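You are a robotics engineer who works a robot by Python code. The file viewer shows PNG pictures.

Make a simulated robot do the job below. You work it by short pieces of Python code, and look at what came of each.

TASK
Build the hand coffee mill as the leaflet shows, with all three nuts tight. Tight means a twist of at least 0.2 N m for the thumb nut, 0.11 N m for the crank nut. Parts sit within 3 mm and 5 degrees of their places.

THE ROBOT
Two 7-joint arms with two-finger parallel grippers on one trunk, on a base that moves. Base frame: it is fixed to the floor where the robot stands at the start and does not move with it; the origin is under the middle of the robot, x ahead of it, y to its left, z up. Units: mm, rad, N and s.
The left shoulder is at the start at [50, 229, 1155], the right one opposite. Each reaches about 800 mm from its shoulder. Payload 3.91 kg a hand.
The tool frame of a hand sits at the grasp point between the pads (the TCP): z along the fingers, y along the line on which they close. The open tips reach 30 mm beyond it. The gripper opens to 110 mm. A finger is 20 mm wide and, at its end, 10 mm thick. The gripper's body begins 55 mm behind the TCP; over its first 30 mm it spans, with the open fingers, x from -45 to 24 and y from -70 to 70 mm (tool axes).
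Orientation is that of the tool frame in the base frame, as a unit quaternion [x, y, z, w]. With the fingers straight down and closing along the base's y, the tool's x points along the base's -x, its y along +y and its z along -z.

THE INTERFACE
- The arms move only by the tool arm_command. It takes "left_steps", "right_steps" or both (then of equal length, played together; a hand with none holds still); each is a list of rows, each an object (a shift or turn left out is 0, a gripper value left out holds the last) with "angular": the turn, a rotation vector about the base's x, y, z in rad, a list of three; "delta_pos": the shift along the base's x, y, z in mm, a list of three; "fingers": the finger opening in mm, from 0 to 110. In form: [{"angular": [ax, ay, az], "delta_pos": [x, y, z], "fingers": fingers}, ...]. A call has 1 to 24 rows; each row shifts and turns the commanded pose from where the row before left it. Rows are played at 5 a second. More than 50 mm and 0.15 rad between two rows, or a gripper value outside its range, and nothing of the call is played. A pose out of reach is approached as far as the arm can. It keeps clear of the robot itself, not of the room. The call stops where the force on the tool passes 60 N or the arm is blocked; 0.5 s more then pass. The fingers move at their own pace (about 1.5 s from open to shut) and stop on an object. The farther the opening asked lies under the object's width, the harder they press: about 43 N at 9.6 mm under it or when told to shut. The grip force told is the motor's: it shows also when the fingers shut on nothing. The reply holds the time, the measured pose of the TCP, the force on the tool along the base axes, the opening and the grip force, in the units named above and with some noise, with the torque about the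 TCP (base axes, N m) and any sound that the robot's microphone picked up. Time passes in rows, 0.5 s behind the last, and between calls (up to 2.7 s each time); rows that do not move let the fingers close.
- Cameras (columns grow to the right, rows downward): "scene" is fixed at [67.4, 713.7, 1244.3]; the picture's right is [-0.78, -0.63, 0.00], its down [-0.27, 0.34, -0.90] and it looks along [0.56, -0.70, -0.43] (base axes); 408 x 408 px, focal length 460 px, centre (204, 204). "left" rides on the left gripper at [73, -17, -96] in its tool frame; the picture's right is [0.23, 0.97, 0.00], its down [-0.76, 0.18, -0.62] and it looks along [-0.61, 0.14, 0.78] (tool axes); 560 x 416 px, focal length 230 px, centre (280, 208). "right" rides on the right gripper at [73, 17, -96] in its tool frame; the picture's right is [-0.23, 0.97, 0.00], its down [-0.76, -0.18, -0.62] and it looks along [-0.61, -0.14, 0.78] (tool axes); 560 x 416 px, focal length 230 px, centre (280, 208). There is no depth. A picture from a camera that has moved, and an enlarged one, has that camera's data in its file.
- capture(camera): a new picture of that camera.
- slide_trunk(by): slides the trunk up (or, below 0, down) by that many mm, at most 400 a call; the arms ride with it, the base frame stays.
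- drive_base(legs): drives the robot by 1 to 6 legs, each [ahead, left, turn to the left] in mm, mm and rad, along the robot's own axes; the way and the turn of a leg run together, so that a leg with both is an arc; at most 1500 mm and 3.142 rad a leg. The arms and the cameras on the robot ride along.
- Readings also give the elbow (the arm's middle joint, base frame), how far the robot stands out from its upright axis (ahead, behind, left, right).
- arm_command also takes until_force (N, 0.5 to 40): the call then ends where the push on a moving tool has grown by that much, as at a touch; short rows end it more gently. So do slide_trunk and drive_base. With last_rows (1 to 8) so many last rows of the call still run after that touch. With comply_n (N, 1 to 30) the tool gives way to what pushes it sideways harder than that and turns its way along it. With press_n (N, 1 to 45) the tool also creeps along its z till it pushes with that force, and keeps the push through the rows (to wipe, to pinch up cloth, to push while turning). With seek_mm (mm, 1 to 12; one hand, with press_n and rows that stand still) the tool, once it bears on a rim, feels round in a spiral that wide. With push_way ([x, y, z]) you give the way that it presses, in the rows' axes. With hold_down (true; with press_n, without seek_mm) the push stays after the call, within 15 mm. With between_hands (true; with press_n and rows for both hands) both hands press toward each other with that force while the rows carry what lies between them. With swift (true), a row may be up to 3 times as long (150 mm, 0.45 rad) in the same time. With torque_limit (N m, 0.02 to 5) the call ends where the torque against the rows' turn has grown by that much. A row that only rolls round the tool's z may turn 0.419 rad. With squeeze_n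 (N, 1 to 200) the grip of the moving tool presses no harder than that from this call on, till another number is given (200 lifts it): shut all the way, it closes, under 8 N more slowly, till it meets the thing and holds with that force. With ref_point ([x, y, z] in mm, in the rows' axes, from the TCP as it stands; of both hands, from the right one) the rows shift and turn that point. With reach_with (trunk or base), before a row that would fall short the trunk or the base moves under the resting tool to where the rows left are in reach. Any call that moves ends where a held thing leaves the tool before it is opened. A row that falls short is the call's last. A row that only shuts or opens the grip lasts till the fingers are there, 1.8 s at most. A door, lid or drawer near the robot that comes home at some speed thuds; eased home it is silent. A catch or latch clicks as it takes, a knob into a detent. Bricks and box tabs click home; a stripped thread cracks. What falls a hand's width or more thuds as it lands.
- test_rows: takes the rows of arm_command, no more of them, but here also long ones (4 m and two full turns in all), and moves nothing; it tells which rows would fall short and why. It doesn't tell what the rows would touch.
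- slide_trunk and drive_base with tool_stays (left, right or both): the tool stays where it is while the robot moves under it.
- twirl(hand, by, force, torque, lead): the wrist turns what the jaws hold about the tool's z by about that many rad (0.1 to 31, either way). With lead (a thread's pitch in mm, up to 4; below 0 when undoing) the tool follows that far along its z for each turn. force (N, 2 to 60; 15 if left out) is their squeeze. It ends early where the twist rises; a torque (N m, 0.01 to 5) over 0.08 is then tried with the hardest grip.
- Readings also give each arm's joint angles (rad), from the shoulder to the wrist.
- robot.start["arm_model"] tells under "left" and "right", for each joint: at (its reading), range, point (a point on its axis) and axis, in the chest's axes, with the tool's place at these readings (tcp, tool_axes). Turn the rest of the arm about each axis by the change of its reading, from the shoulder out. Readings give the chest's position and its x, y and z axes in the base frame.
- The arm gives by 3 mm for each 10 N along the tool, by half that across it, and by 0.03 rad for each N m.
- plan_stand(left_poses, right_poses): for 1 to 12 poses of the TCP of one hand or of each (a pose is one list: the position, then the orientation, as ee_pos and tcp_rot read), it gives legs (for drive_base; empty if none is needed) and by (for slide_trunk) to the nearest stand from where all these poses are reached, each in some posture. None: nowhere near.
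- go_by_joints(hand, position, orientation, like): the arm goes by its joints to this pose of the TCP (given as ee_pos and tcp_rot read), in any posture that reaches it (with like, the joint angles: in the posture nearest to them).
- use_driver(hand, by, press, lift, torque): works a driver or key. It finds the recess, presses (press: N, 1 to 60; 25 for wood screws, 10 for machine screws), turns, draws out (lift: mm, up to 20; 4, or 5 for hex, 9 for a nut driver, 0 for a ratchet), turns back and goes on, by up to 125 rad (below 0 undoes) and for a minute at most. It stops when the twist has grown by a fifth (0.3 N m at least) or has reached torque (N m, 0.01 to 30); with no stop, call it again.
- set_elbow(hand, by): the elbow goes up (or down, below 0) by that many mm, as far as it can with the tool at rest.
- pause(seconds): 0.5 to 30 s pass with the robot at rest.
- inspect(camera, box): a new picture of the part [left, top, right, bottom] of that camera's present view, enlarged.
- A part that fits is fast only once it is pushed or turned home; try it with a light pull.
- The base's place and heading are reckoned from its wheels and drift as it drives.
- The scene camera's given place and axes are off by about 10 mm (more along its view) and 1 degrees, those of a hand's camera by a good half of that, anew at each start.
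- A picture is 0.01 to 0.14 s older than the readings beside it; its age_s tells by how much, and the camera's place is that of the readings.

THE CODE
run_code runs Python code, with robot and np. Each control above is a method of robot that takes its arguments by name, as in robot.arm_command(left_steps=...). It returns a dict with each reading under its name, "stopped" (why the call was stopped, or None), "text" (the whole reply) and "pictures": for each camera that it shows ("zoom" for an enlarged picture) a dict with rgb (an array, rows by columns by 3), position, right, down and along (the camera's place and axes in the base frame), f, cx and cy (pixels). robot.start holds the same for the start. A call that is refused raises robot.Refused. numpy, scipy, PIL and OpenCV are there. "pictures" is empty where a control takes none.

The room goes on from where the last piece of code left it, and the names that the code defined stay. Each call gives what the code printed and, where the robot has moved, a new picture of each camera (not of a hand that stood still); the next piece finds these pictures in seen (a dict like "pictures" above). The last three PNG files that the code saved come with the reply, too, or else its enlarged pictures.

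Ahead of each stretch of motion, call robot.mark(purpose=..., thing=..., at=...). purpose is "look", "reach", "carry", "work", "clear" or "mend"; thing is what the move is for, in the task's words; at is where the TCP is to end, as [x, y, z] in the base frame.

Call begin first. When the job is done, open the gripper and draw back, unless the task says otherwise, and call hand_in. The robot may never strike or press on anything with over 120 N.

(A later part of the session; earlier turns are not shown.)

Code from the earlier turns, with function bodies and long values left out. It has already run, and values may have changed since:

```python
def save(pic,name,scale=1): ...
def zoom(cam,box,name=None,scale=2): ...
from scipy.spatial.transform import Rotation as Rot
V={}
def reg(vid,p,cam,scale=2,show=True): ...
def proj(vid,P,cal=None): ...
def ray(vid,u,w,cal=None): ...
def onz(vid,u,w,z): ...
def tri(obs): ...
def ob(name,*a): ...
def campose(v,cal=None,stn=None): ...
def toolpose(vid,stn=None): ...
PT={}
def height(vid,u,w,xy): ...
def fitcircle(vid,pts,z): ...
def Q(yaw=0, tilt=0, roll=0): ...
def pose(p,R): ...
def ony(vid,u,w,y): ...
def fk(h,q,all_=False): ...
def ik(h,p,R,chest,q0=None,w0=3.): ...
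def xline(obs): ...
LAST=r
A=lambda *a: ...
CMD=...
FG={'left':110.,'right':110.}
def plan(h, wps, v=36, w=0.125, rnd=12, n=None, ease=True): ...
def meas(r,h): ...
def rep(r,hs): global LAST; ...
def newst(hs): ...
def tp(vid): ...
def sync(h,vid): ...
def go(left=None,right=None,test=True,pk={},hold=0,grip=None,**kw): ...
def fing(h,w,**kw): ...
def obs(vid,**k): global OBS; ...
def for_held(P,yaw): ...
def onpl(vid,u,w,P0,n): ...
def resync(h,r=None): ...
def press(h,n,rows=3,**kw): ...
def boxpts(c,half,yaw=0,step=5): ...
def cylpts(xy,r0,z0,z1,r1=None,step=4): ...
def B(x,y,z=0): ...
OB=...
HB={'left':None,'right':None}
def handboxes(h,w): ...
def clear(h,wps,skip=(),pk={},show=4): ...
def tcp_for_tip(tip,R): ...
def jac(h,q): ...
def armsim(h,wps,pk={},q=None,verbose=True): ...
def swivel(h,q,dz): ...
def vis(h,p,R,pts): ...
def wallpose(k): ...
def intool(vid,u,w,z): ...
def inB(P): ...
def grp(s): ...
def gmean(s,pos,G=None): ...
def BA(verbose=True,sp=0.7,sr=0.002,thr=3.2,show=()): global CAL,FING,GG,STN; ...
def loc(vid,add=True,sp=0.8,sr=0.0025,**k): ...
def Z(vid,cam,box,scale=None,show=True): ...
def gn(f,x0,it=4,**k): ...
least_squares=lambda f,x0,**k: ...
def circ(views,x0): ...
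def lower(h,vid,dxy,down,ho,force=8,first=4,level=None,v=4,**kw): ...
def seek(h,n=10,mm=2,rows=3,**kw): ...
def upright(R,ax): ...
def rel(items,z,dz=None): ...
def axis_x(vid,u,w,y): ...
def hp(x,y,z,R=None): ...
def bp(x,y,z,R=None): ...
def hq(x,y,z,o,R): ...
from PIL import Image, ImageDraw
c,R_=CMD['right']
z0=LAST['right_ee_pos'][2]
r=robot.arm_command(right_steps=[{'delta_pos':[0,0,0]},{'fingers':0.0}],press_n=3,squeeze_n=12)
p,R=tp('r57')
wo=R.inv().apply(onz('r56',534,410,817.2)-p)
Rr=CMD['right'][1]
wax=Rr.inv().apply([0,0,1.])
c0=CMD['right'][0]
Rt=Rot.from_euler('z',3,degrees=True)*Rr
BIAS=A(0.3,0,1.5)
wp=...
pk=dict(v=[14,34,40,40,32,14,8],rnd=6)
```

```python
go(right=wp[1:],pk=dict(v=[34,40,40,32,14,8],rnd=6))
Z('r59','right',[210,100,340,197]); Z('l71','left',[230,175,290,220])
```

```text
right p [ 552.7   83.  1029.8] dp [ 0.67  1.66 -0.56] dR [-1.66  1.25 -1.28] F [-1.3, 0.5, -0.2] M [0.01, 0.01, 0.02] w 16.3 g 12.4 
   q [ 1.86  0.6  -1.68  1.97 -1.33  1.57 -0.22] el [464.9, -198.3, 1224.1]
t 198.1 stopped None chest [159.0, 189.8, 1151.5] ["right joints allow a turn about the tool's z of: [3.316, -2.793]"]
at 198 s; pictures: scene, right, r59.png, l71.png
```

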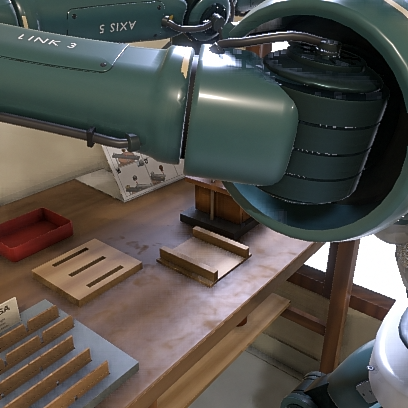

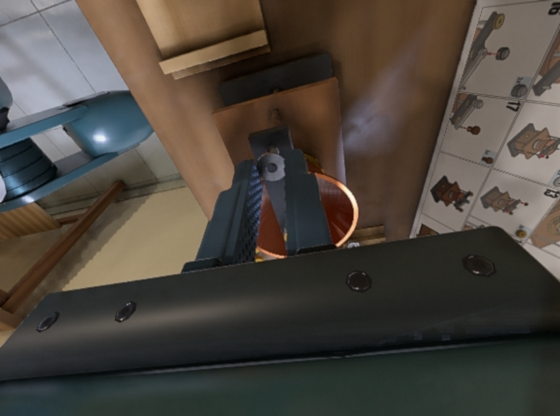

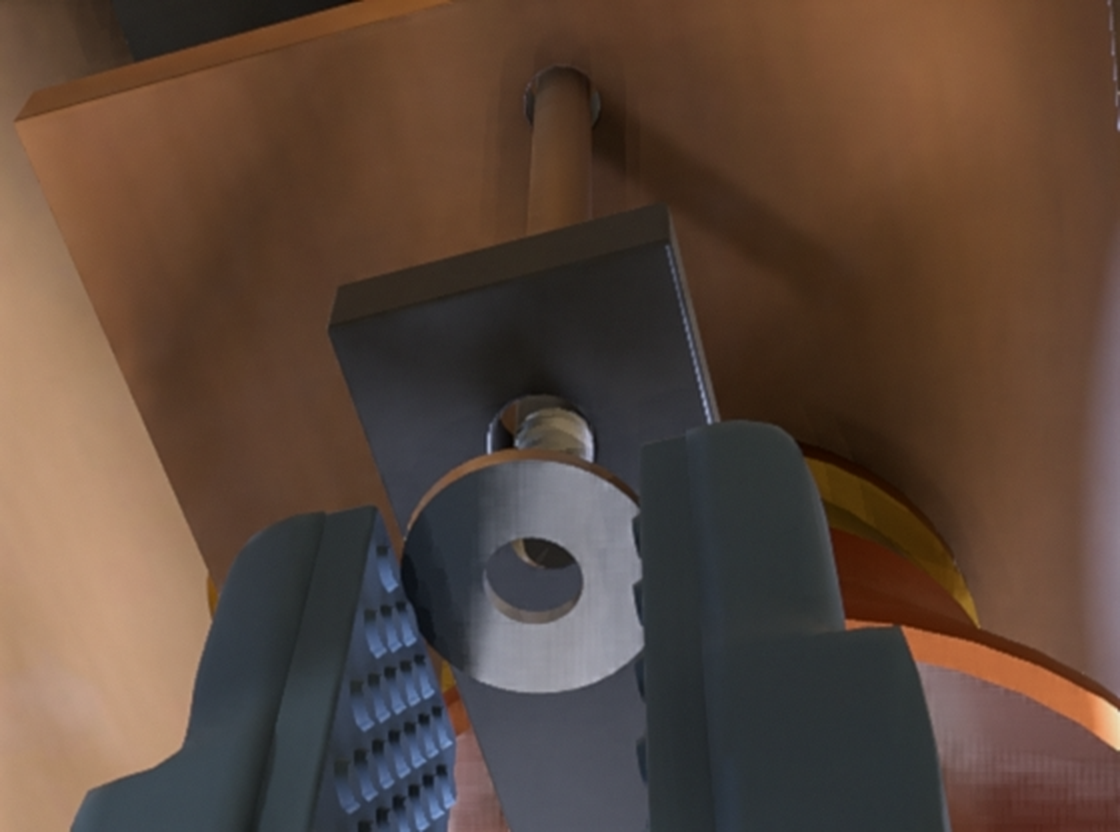

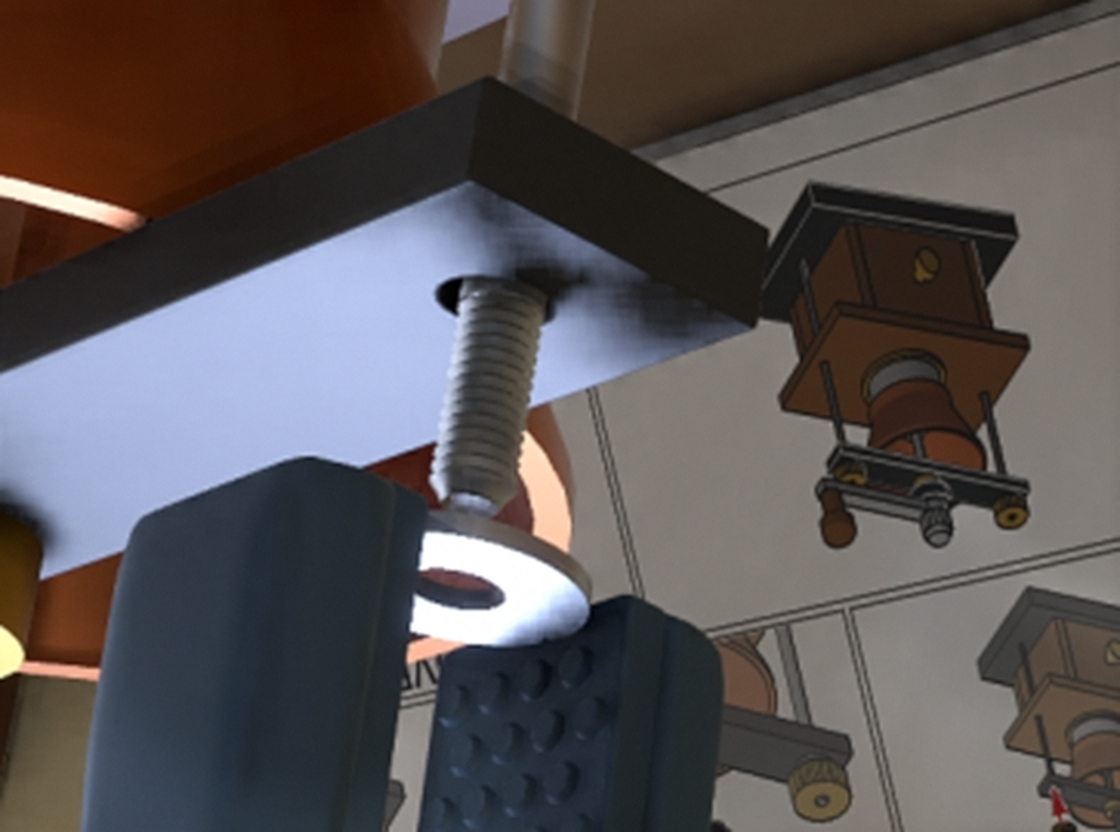

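```python
loc('r59',rodLtop=(550,541),uFL=(16,123))
d=rel([('r59',(550,541),(534,580)),('l71',(471,505),(456,587))],994.8)
p,R=tp('r59'); print(p+R.apply(wo),R.apply(wax))
```

```text
loc [-0.45  0.15 -0.62] [-0.16 -1.71 -0.12] res {}
 tool [ 551.02   82.47 1030.57] vs cmd [-1.02  1.14  0.21] [-5.12  0.25 -0.96]
rel [-0.8   0.9   6.48] res [ 0.01 -0.02 -0.02  0.01] targets [array([551.74,  82.67, 994.8 ]), array([549.01,  83.9 , 994.8 ])]
[ 550.97   83.69 1001.7 ] [0.   0.01 1.  ]
at 198 s; pictures: none, as the robot has not moved
```

```python
sync('right','r59'); c,R_=CMD['right']
go(right=[(c+[0.7,-0.8,-3.6],None)],pk=dict(v=2))
Z('r60','right',[210,100,340,197]); Z('l72','left',[230,175,290,220])
```

```text
sync [-1.02  1.14  0.21] [-5.12  0.25 -0.96]
right p [ 551.8   80.9 1025.9] dp [ 0.08 -0.77 -1.07] dR [ 3.46  1.   -0.33] F [-0.6, 0.5, -0.4] M [-0.04, -0.02, 0.0] w 16.3 g 12.1 
   q [ 1.86  0.61 -1.69  1.97 -1.34  1.56 -0.22] el [463.2, -198.8, 1226.4]
t 199.1 stopped None chest [158.9, 189.9, 1151.5] ["right joints allow a turn about the tool's z of: [3.316, -2.793]"]
at 199 s; pictures: scene, right, r60.png, l72.png
```

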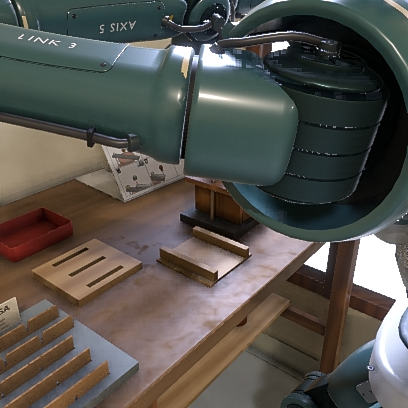

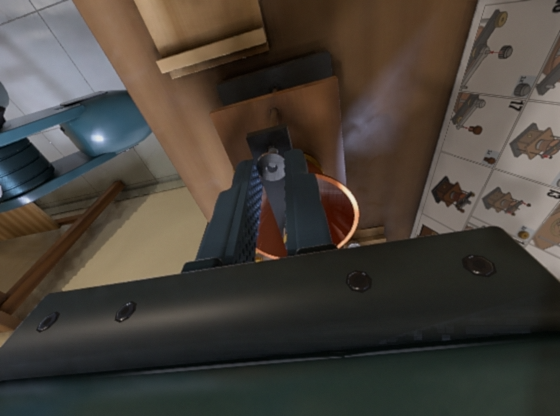

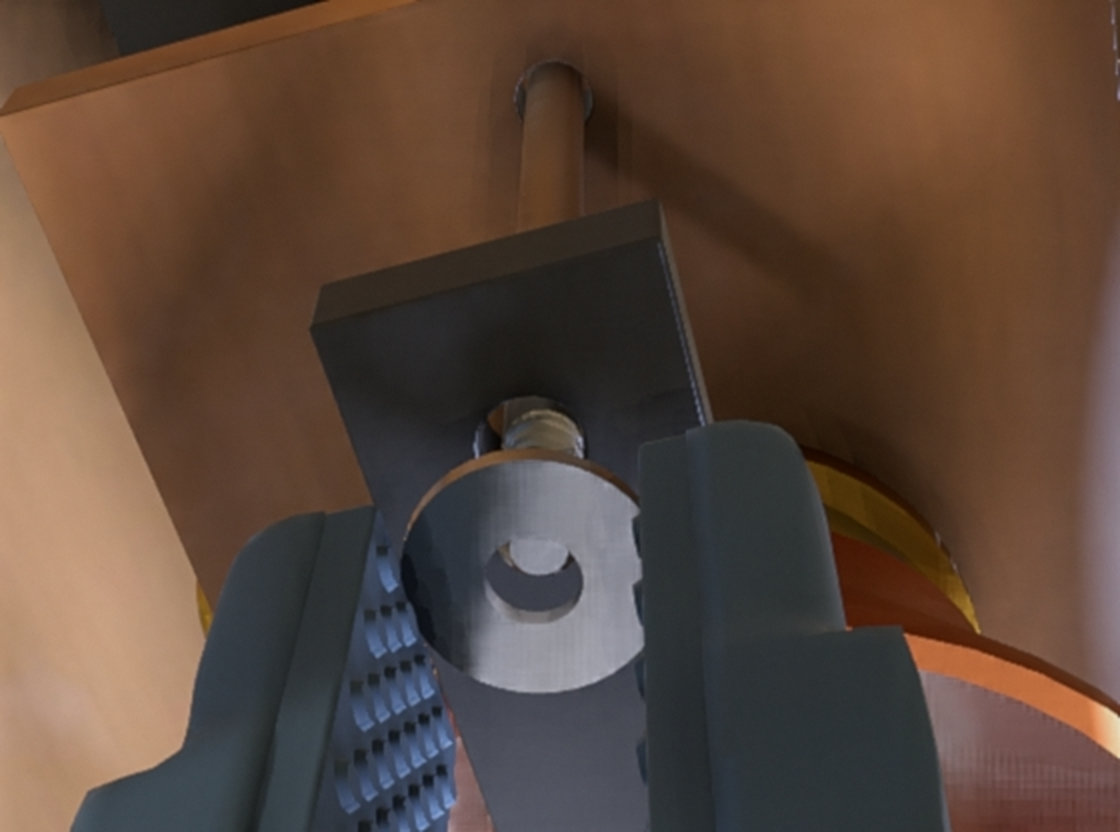

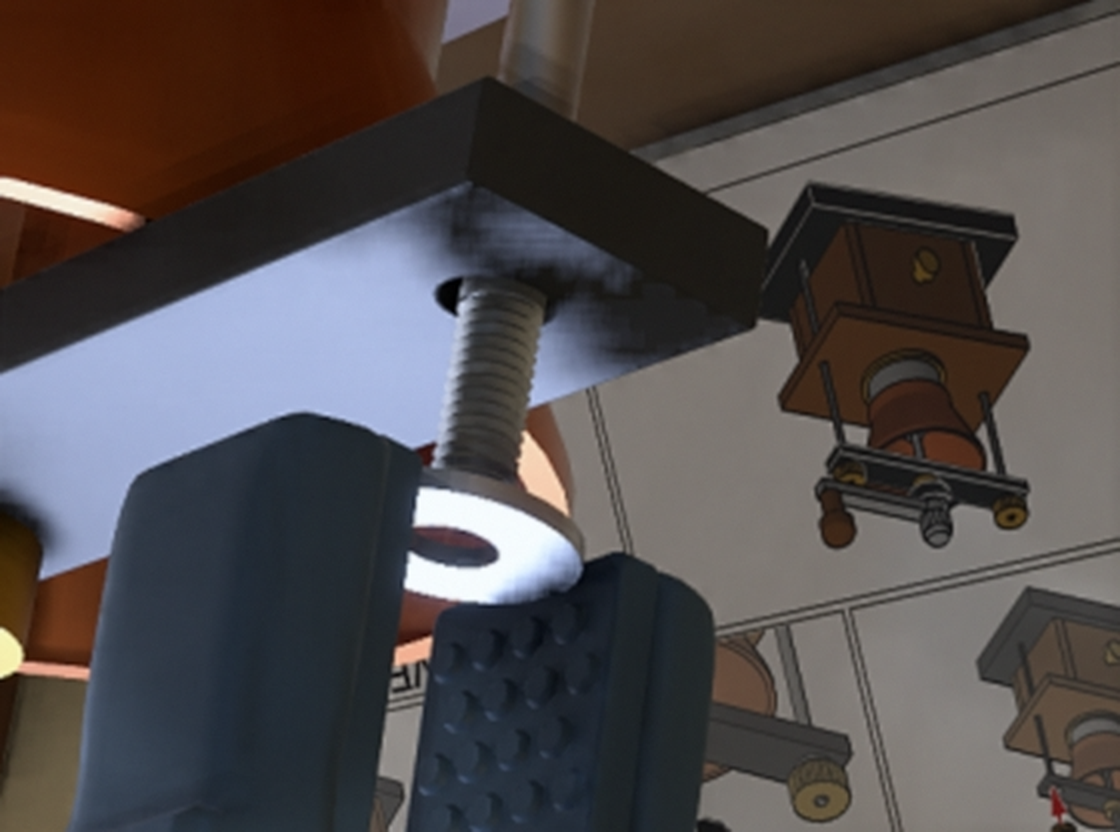

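```python
loc('r60',rodLtop=(539,548),uFL=(0,117))
d=rel([('r60',(539,548),(534,580)),('l72',(471,505),(450,545))],994.8)
```

```text
loc [-0.36  0.64 -0.38] [0.36 1.18 0.13] res {}
 tool [ 551.21   80.48 1026.3 ] vs cmd [-0.51 -1.19 -0.67] [0.49 1.24 1.47]
rel [-0.52 -0.75  2.94] res [-0.54  1.23  1.26 -0.49] targets [array([551.7 ,  82.66, 994.8 ]), array([549.03,  83.93, 994.8 ])]
at 199 s; pictures: none, as the robot has not moved
```

```python
c,R_=CMD['right']; z0=LAST['right_ee_pos'][2]
r=go(right=[(c+[0.45,0.45,-0.8],None),(c+[0.45,0.45,-5],None),(c+[0.45,0.45,-17.5],None)],pk=dict(v=[0.8,1.6,3],rnd=0),until_force=4)
print('sank',z0-r['right_ee_pos'][2])
if r['stopped']: resync('right')
Z('r61','right',[210,100,340,197]); Z('l73','left',[230,175,290,220])
```

```text
right p [ 552.2   80.3 1010.1] dp [ 0.03 -1.82  0.63] dR [ 3.45 -1.83 -0.27] F [0.4, -0.1, 1.7] M [0.03, 0.0, 0.0] w 16.3 g 12.0 
   q [ 1.83  0.61 -1.71  1.98 -1.38  1.53 -0.22] el [467.0, -198.0, 1218.6]
t 201.3 stopped None chest [158.8, 190.0, 1151.6] ["right joints allow a turn about the tool's z of: [3.665, -2.793]"]
sank 15.800000000000068
at 201 s; pictures: scene, right, r61.png, l73.png
```

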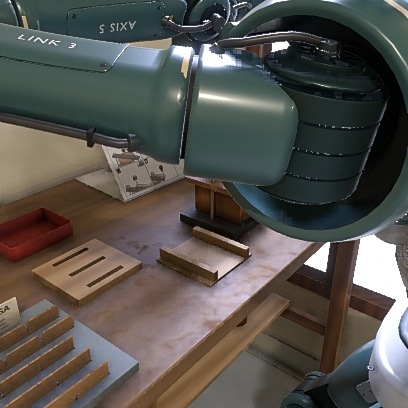

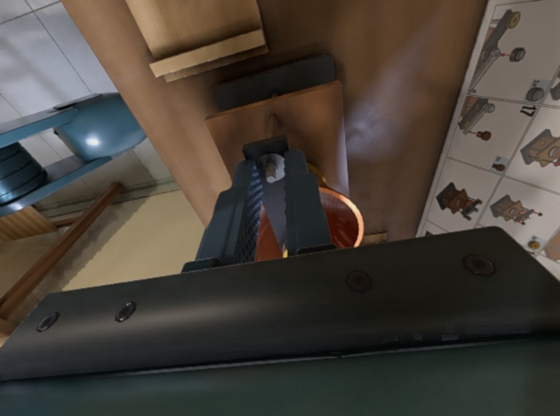

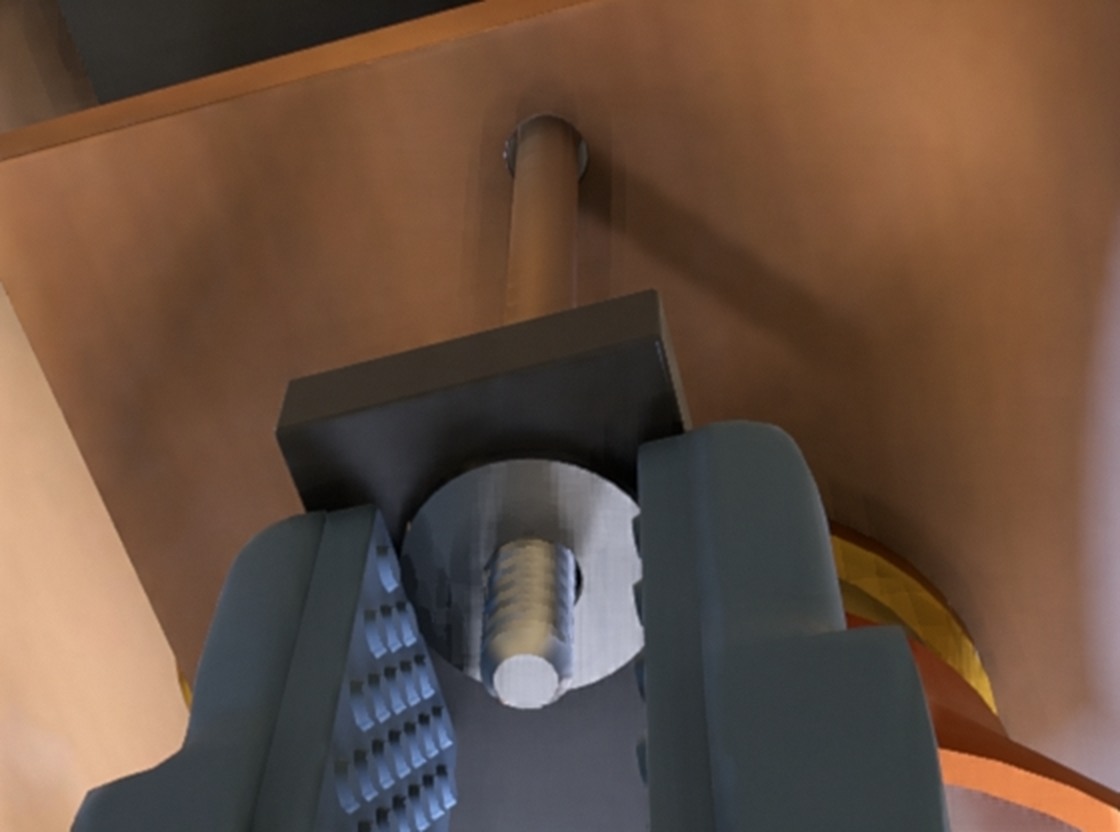

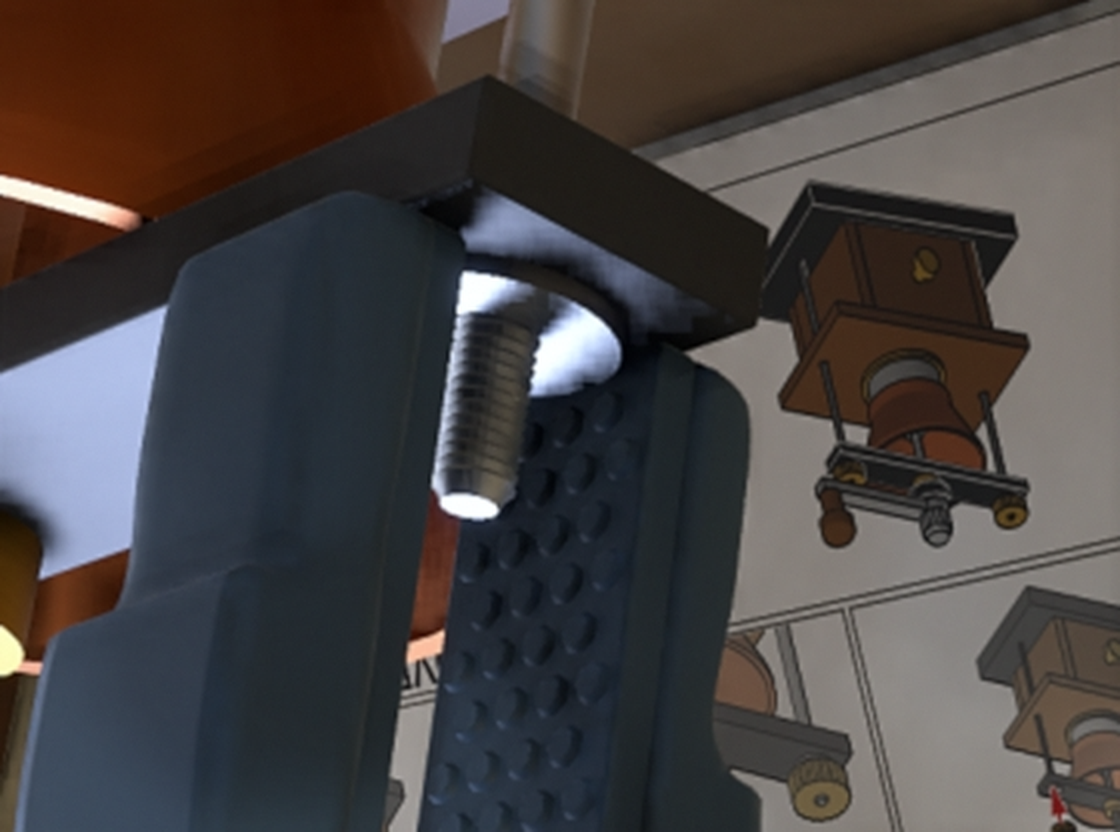

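```python
loc('r61',rodLtop=(526,681)); sync('right','r61'); HB['right']=None
OB['ridges']=np.vstack([boxpts(A(438,-376.3,819.6),A(17,3,4),0,2),boxpts(A(438,-331.5,819.6),A(17,3,4),0,2)])
c0=CMD['right'][0]
Rw=Q(-90,8.5)
ph=A(434.6,-376.2,823.6+10)-Rw.apply([0,0,30])-A(0.5,0.3,0.0)
wp=[(c0+[0,0,24],None),(c0+[-14,-16,42],None),(A(512,0,1060),None),(A(485,-150,1035),Rw),(A(443,-335,945),Rw),(ph+[0,2,30],Rw),(ph,Rw)]
pk=dict(v=[16,26,38,40,40,28,12],rnd=8)
FG['right']=24.5
clear('right',wp,pk=pk,show=7); armsim('right',wp,pk); go(right=wp,pk=pk,test='only')
```

```text
loc [ 0.17 -0.06  0.01] [-0.06 -0.17  0.12] res {}
 tool [ 551.73   80.56 1010.3 ] vs cmd [-0.44 -1.56  0.83] [ 2.28 -1.57  0.62]
sync [-0.44 -1.56  0.83] [ 2.28 -1.57  0.62]
right 20 rows; bridge/tip-1 2@0, rodL/tip1 9@1, ridges/tip1 9@19, shaft/tip1 11@4, hopper/tip1 15@0, tray/tip1 17@19, wall/body2 17@18, table/tip-1 31@19, bush2/tip1 38@4
right q end [ 1.76  1.85 -2.04  1.88 -1.86  1.32 -1.47] elbow end [ 143.56 -341.96 1130.14] min y [ 219.42 -349.47 1151.45] joint margin [1.02 0.69 0.53 0.25 1.   0.19 1.52]
TEST 20 every row is in reach
at 201 s; pictures: scene
```

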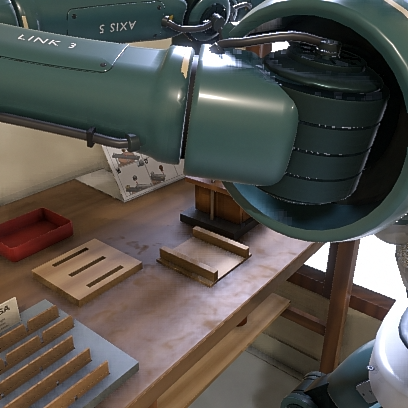

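```python
wp[1]=(c0+[-16,-14,44],None); wp[2]=(A(506,0,1066),None)
robot.mark(purpose='clear',thing='first washer',at=(c0+[0,0,24]).tolist())
fing('right',24.5)
robot.mark(purpose='reach',thing='second washer',at=(ph-[0,0,9]).tolist())
go(right=wp,pk=pk)
Z('r62','right',[130,80,370,258]); Z('r63','right',[0,0,560,416]); Z('l74','left',[180,165,280,239])
```

```text
right p [ 552.3   80.6 1009.8] dp [ 0.57  0.04 -0.5 ] dR [ 1.17 -0.31 -3.72] F [0.7, 0.2, 2.5] M [0.04, 0.0, -0.05] w 24.1 g 0.0 
   q [ 1.83  0.61 -1.71  1.98 -1.38  1.53 -0.22] el [467.0, -198.0, 1218.6]
t 201.9 stopped None chest [158.9, 190.0, 1151.6] ["right joints allow a turn about the tool's z of: [3.665, -2.793]"]
right p [ 432.6 -371.   861. ] dp [-1.5   1.07 -2.27] dR [ 2.62  1.31 -1.51] F [0.0, -0.3, 0.0] M [0.01, 0.03, 0.0] w 24.2 g 0.1 
   q [ 1.77  1.85 -2.07  1.88 -1.87  1.32 -1.47] el [145.6, -343.3, 1130.6]
t 206.4 stopped None chest [159.6, 189.2, 1153.6] ["right joints allow a turn about the tool's z of: [4.538, -1.396]"]
at 206 s; pictures: scene, right, r62.png, r63.png, l74.png
```

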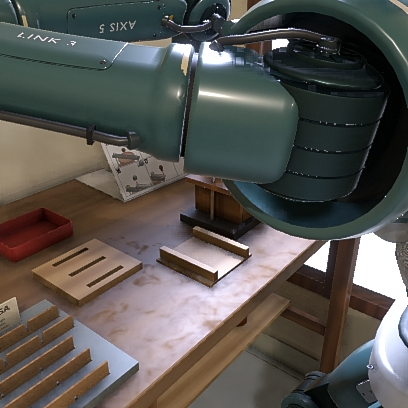

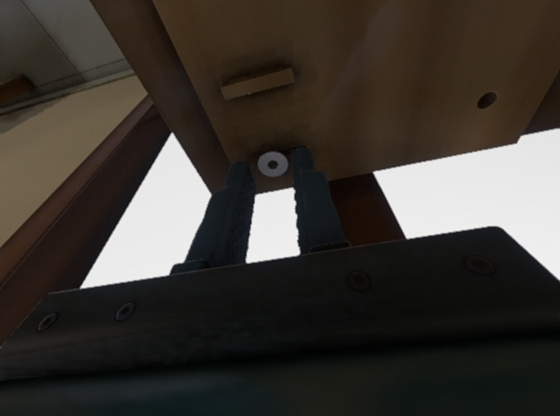

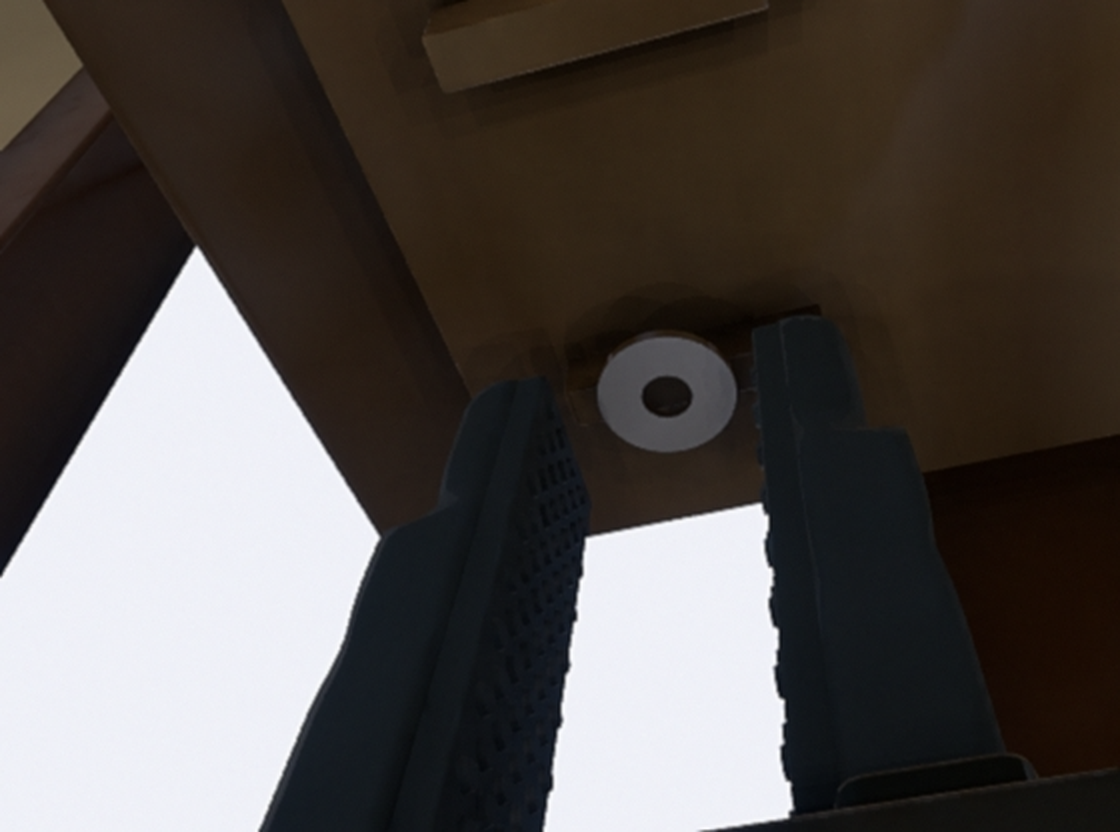

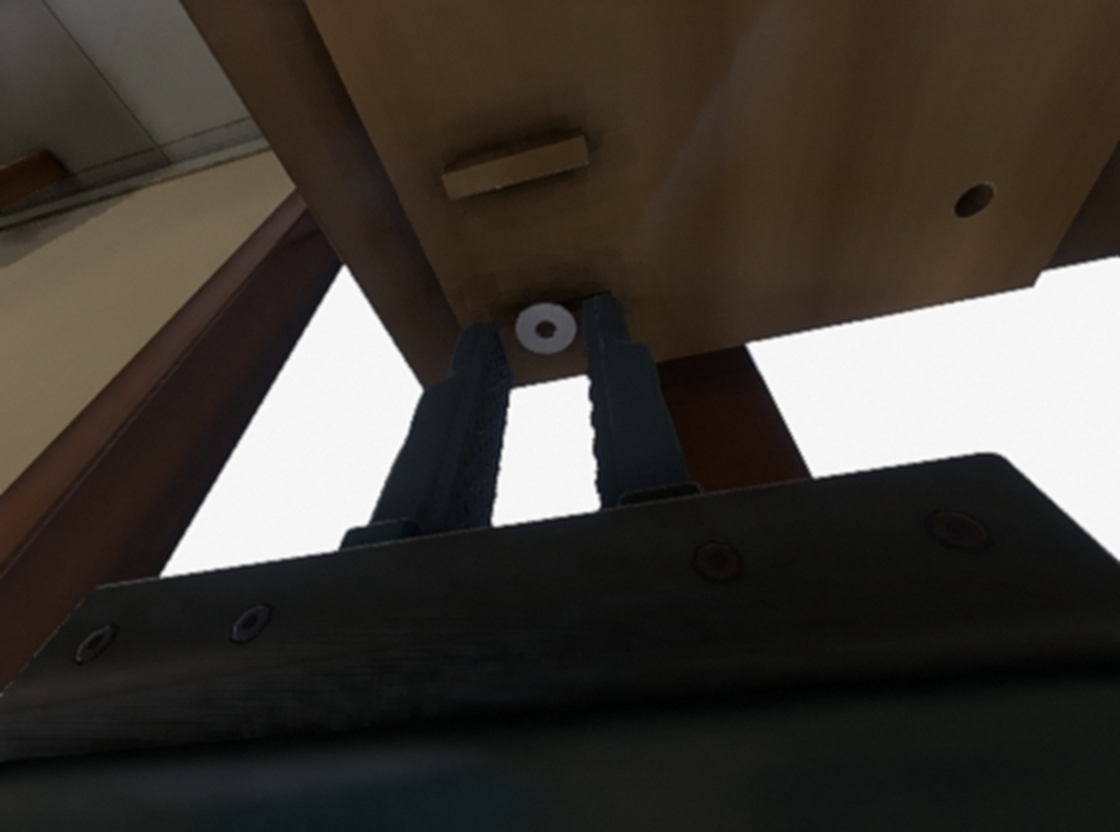

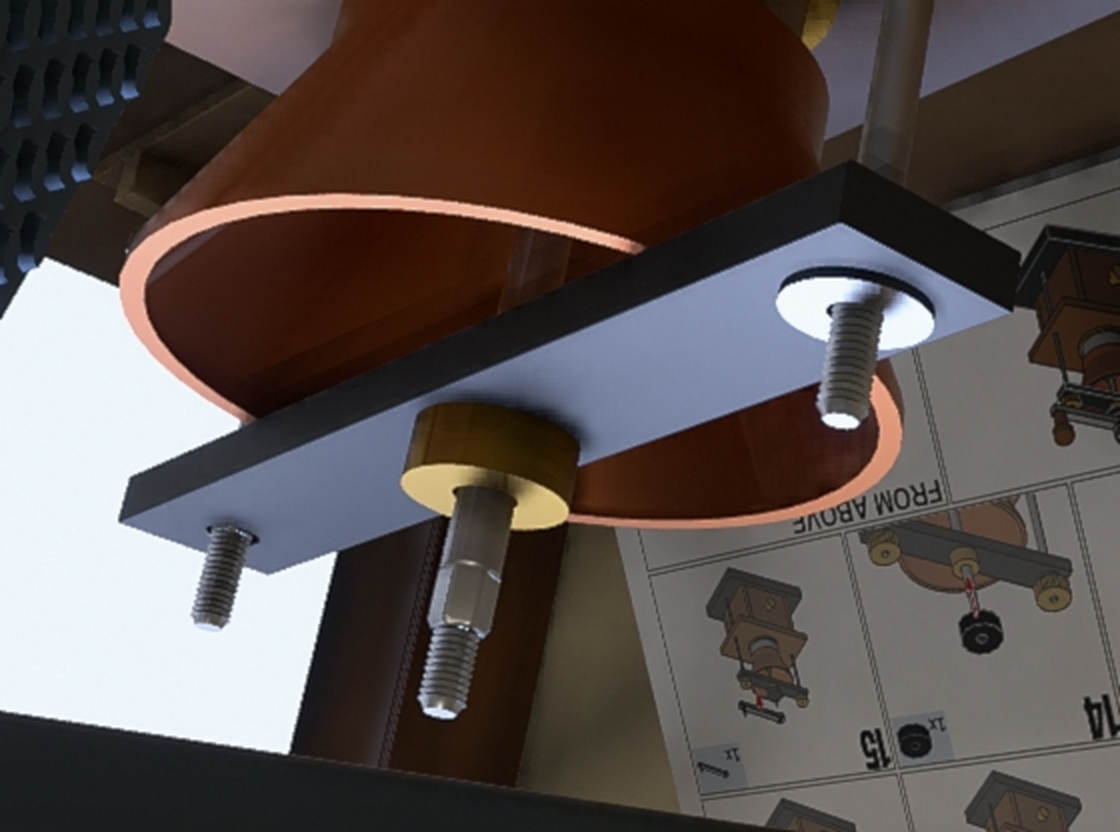

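```python
PT['rg2']=A(421.2,-334.1,823.6)
obs('r63',trayhole=(974,200),tBR=(1033,286))
loc('r62',wash2=(667,395),rg1=(766,9),rg2=(445,92))
p,R=tp('r62'); print('tip',p+R.apply([0,0,30]),'washer in tool',R.inv().apply(PT['wash2']-p))
print(fitcircle('r62',[(597,393),(616,353),(665,335),(717,351),(737,393),(718,434),(668,452),(618,436)],825.2))
print('ridge end',onz('r62',582,425,823.6),onz('r62',570,394,823.6))
for s in (1,-1): print([np.round(p+R.apply([a,s*12.1,30]),1) for a in (10,-10)])
```

```text
loc [ 1.22 -0.27  0.51] [-1.1  0.2  0.3] res {'wash2': [-2.0, 2.1]}
 tool [ 434.39 -371.35  860.75] vs cmd [ 0.29  0.71 -2.52] [ 0.88  2.81 -1.76]
tip [ 434.3  -375.76  831.07] washer in tool [ 0.51 -0.37 35.83]
(array([ 434.23, -376.08]), np.float64(9.166367994163386), np.float64(0.11289930640577062))
ridge end [ 421.7  -378.88  823.6 ] [ 421.72 -373.68  823.6 ]
[array([ 446.4, -365.9,  829.6]), array([ 446.4, -385.7,  832.5])]
[array([ 422.2, -365.8,  829.6]), array([ 422.2, -385.6,  832.6])]
at 206 s; pictures: none, as the robot has not moved
```

```python
sync('right','r62'); c,R_=CMD['right']; z0=LAST['right_ee_pos'][2]
r=go(right=[(c+[0.9,-0.2,-3.6],None),(c+[0.9,-0.2,-10.2],None)],pk=dict(v=[2.2,1.8],rnd=0),until_force=3)
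print('sank',z0-r['right_ee_pos'][2]); resync('right')
Z('r64','right',[210,120,340,217],show=False)
a=V['r64']['rgb'].astype(float); a=np.clip((a/255)**0.6*255*1.15,0,255).astype(np.uint8); Image.fromarray(a).resize((a.shape[1]*2,a.shape[0]*2),Image.LANCZOS).save('r64.png')
```

```text
sync [ 0.29  0.71 -2.52] [ 0.88  2.81 -1.76]
right p [ 434.3 -372.6  854. ] dp [-0.99 -1.05  3.45] dR [ 1.73 -1.51  0.25] F [0.9, 0.0, 0.3] M [0.01, -0.02, 0.01] w 24.2 g 0.0 
   q [ 1.76  1.83 -2.08  1.86 -1.87  1.29 -1.46] el [147.5, -342.0, 1134.0]
t 208.3 stopped stopped in row 7 (right hand): the force on the tool changed by as much as was asked; the commanded pose now lies on the row's line, as far along as the tool got chest [159.6, 189.2, 1153.6] ["right joints allow a turn about the tool's z of: [4.538, -1.571]", "stopped in row 7 (right hand): the force on the tool changed by as much as was asked; the commanded pose now lies on the row's line, as far along as the tool got"]
sank 7.0
at 208 s; pictures: scene, right, r64.png
```

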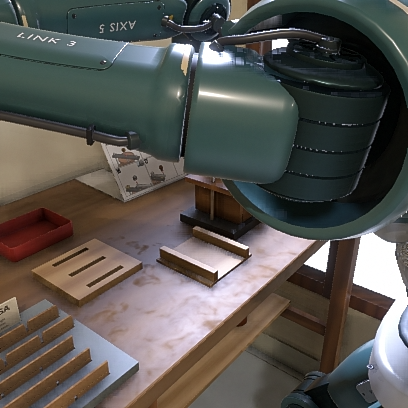

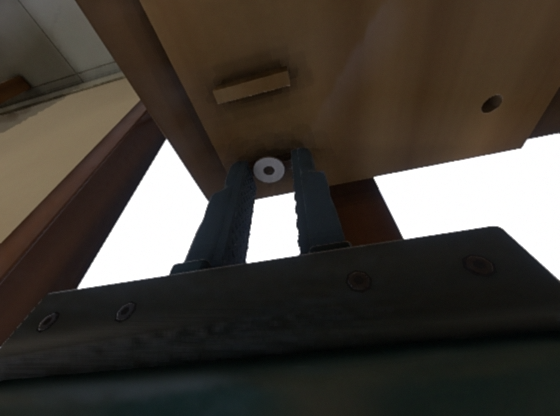

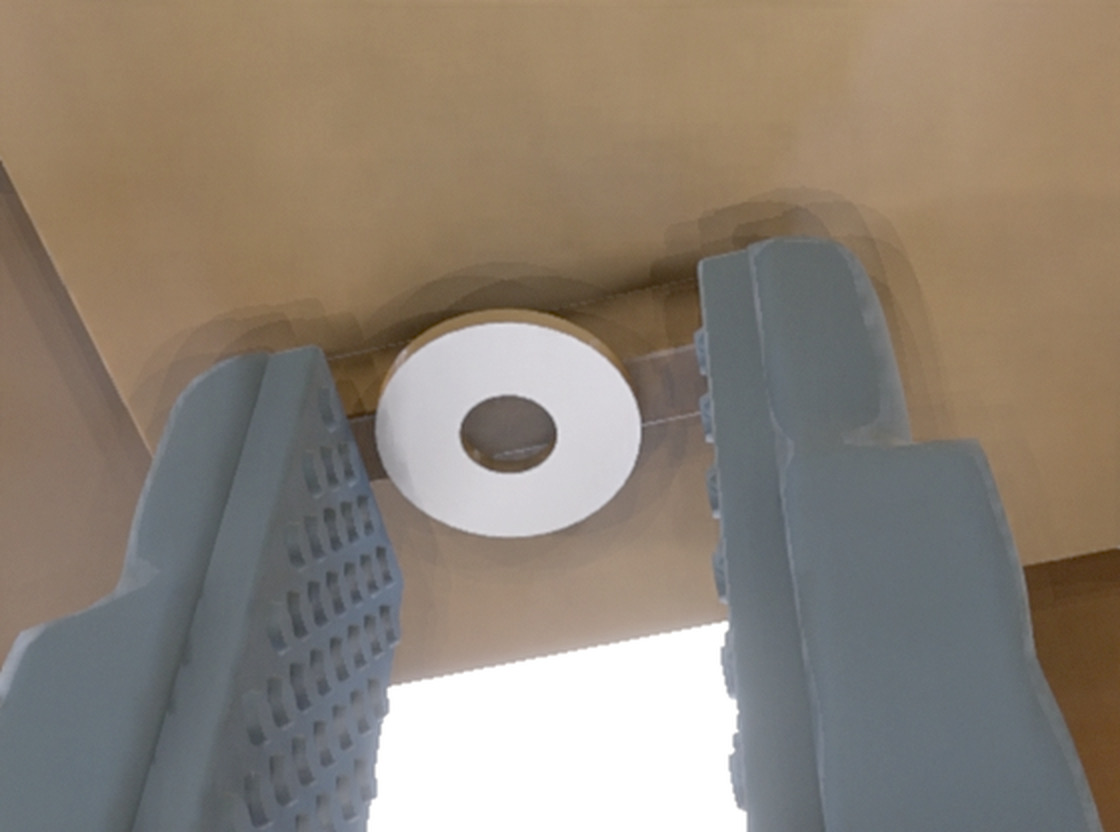

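```python
def bright(vid,g=0.6):
    a=V[vid]['rgb'].astype(float); a=np.clip((a/255)**g*255*1.1,0,255).astype(np.uint8); Image.fromarray(a).resize((a.shape[1]*2,a.shape[0]*2),Image.LANCZOS).save(vid+'.png')
r=robot.arm_command(right_steps=[{'delta_pos':[0,0,0]},{'fingers':0.0}],press_n=3,squeeze_n=12); newst(['right']); rep(r,['right']); FG['right']=0; resync('right')
Z('r65','right',[210,120,340,217],show=False); bright('r65'); Z('r66','right',[0,0,560,416],show=False); bright('r66')
```

```text
right p [ 434.  -371.5  853.8] dp [-0.3  1.1 -0.2] dR [ 4.55 -4.33  0.45] F [1.7, 1.4, 2.6] M [-0.01, -0.02, 0.02] w 16.3 g 12.4 
   q [ 1.76  1.84 -2.08  1.87 -1.87  1.28 -1.46] el [145.8, -341.7, 1133.6]
t 209.6 stopped None chest [159.7, 189.5, 1153.6] ["right joints allow a turn about the tool's z of: [4.538, -1.571]"]
at 210 s; pictures: scene, right, r65.png, r66.png
```

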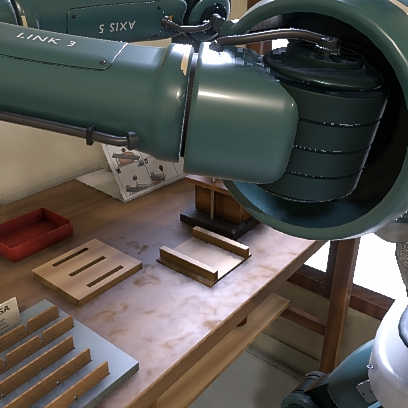

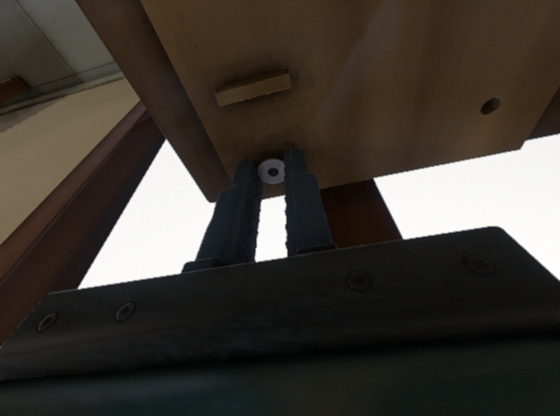

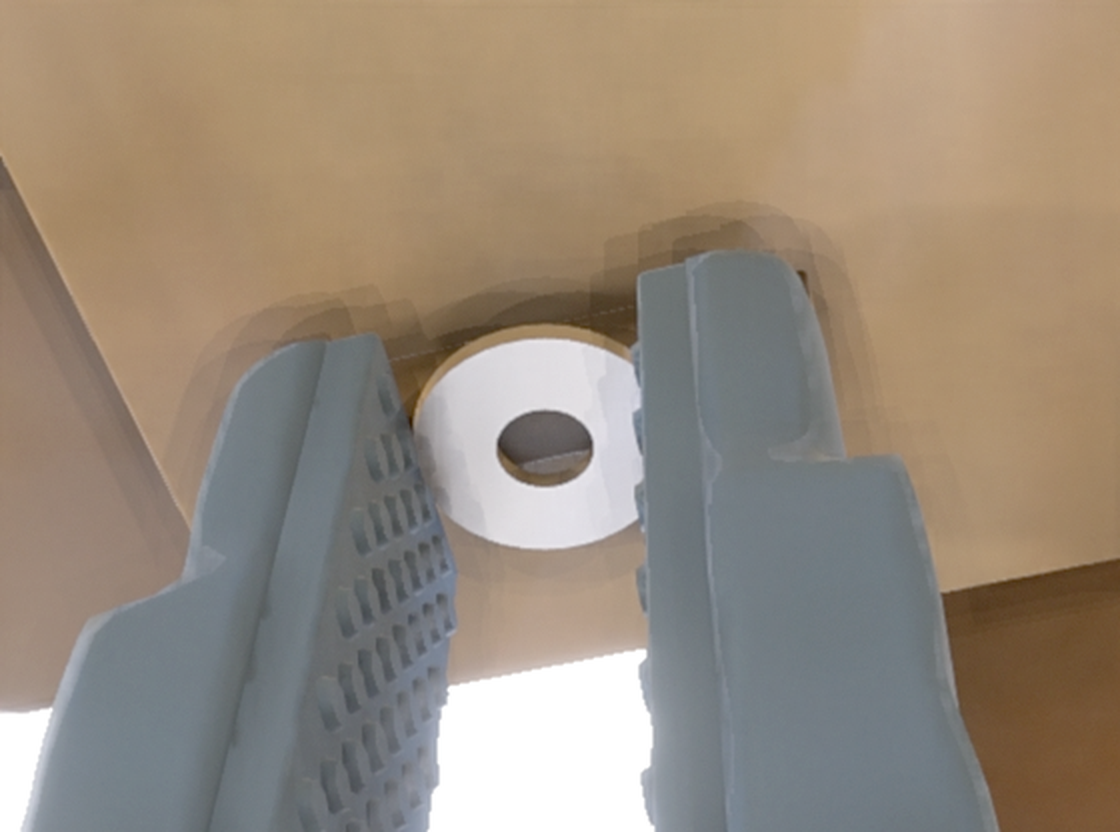

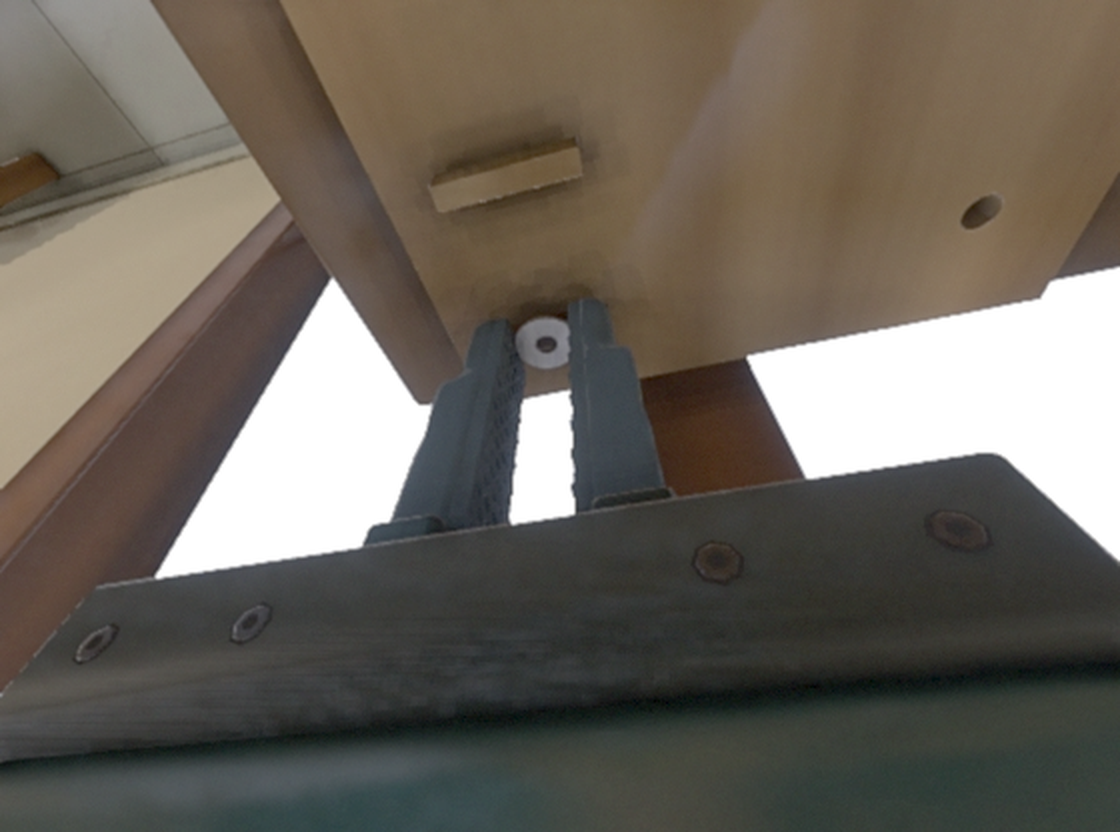

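```python
loc('r66',trayhole=(982,212),tBR=(1040,298),rg1=(582,177),rg2=(438,212))
p,R=tp('r66'); wo=R.inv().apply(onz('r65',545,448,825.2)-p); print(wo,p)
sync('right','r66'); Rr=CMD['right'][1]; wax=Rr.inv().apply([0,0,1.])
HB['right']=(wo+[0,0,0.8],A(9,9,0.8),Rot.identity(),17)
c0=CMD['right'][0]; Rt=Rr
BIAS=A(1.0,-0.5,1.0)
wp=[(c0+[0,1,22],Rr),(c0+[15,45,105],Rr),(hq(525,-130,1012,wo,Rt),Rt),(hq(554.3,-70,1018,wo,Rt)+BIAS,Rt),(hq(554.3,-67.3,1008,wo,Rt)+BIAS,Rt),(hq(554.3,-67.3,1000,wo,Rt)+BIAS,Rt)]
pk=dict(v=[12,34,40,28,12,7],rnd=6)
clear('right',wp,pk=pk,show=7)
robot.mark(purpose='carry',thing='second washer',at=hq(554.3,-67.3,981.5,wo,Rt).tolist())
go(right=wp,pk=pk)
Z('r67','right',[210,100,340,197]); Z('l75','left',[178,195,222,228])
```

```text
loc [ 0.53  0.01 -0.81] [ 0.26 -0.04  0.26] res {}
 tool [ 436.28 -371.53  853.56] vs cmd [ 2.28 -0.03 -0.24] [ 0.91 -5.24  1.62]
[-0.63 -0.01 28.76] [ 436.28 -371.53  853.56]
sync [ 2.28 -0.03 -0.24] [ 0.91 -5.24  1.62]
right 17 rows; ridges/held 1@0, rodR/held 5@16, tray/tip-1 8@0, wall/body2 18@1, bridge/held 18@16, table/held 23@0, hopper/tip-1 30@16, bush2/tip-1 56@16, shaft/fin-1 57@16
right p [ 551.5  -63.3 1026.7] dp [-3.74 -0.32 -2.66] dR [ 2.23  2.32 -1.26] F [-0.1, 0.1, -0.2] M [-0.03, -0.01, 0.03] w 16.3 g 12.1 
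   q [ 1.88  0.98 -1.73  2.06 -1.45  1.71 -0.52] el [387.2, -286.1, 1207.9]
t 213.2 stopped None chest [159.3, 188.9, 1155.7] ["right joints allow a turn about the tool's z of: [3.491, -2.443]"]
at 213 s; pictures: scene, right, r67.png, l75.png
```

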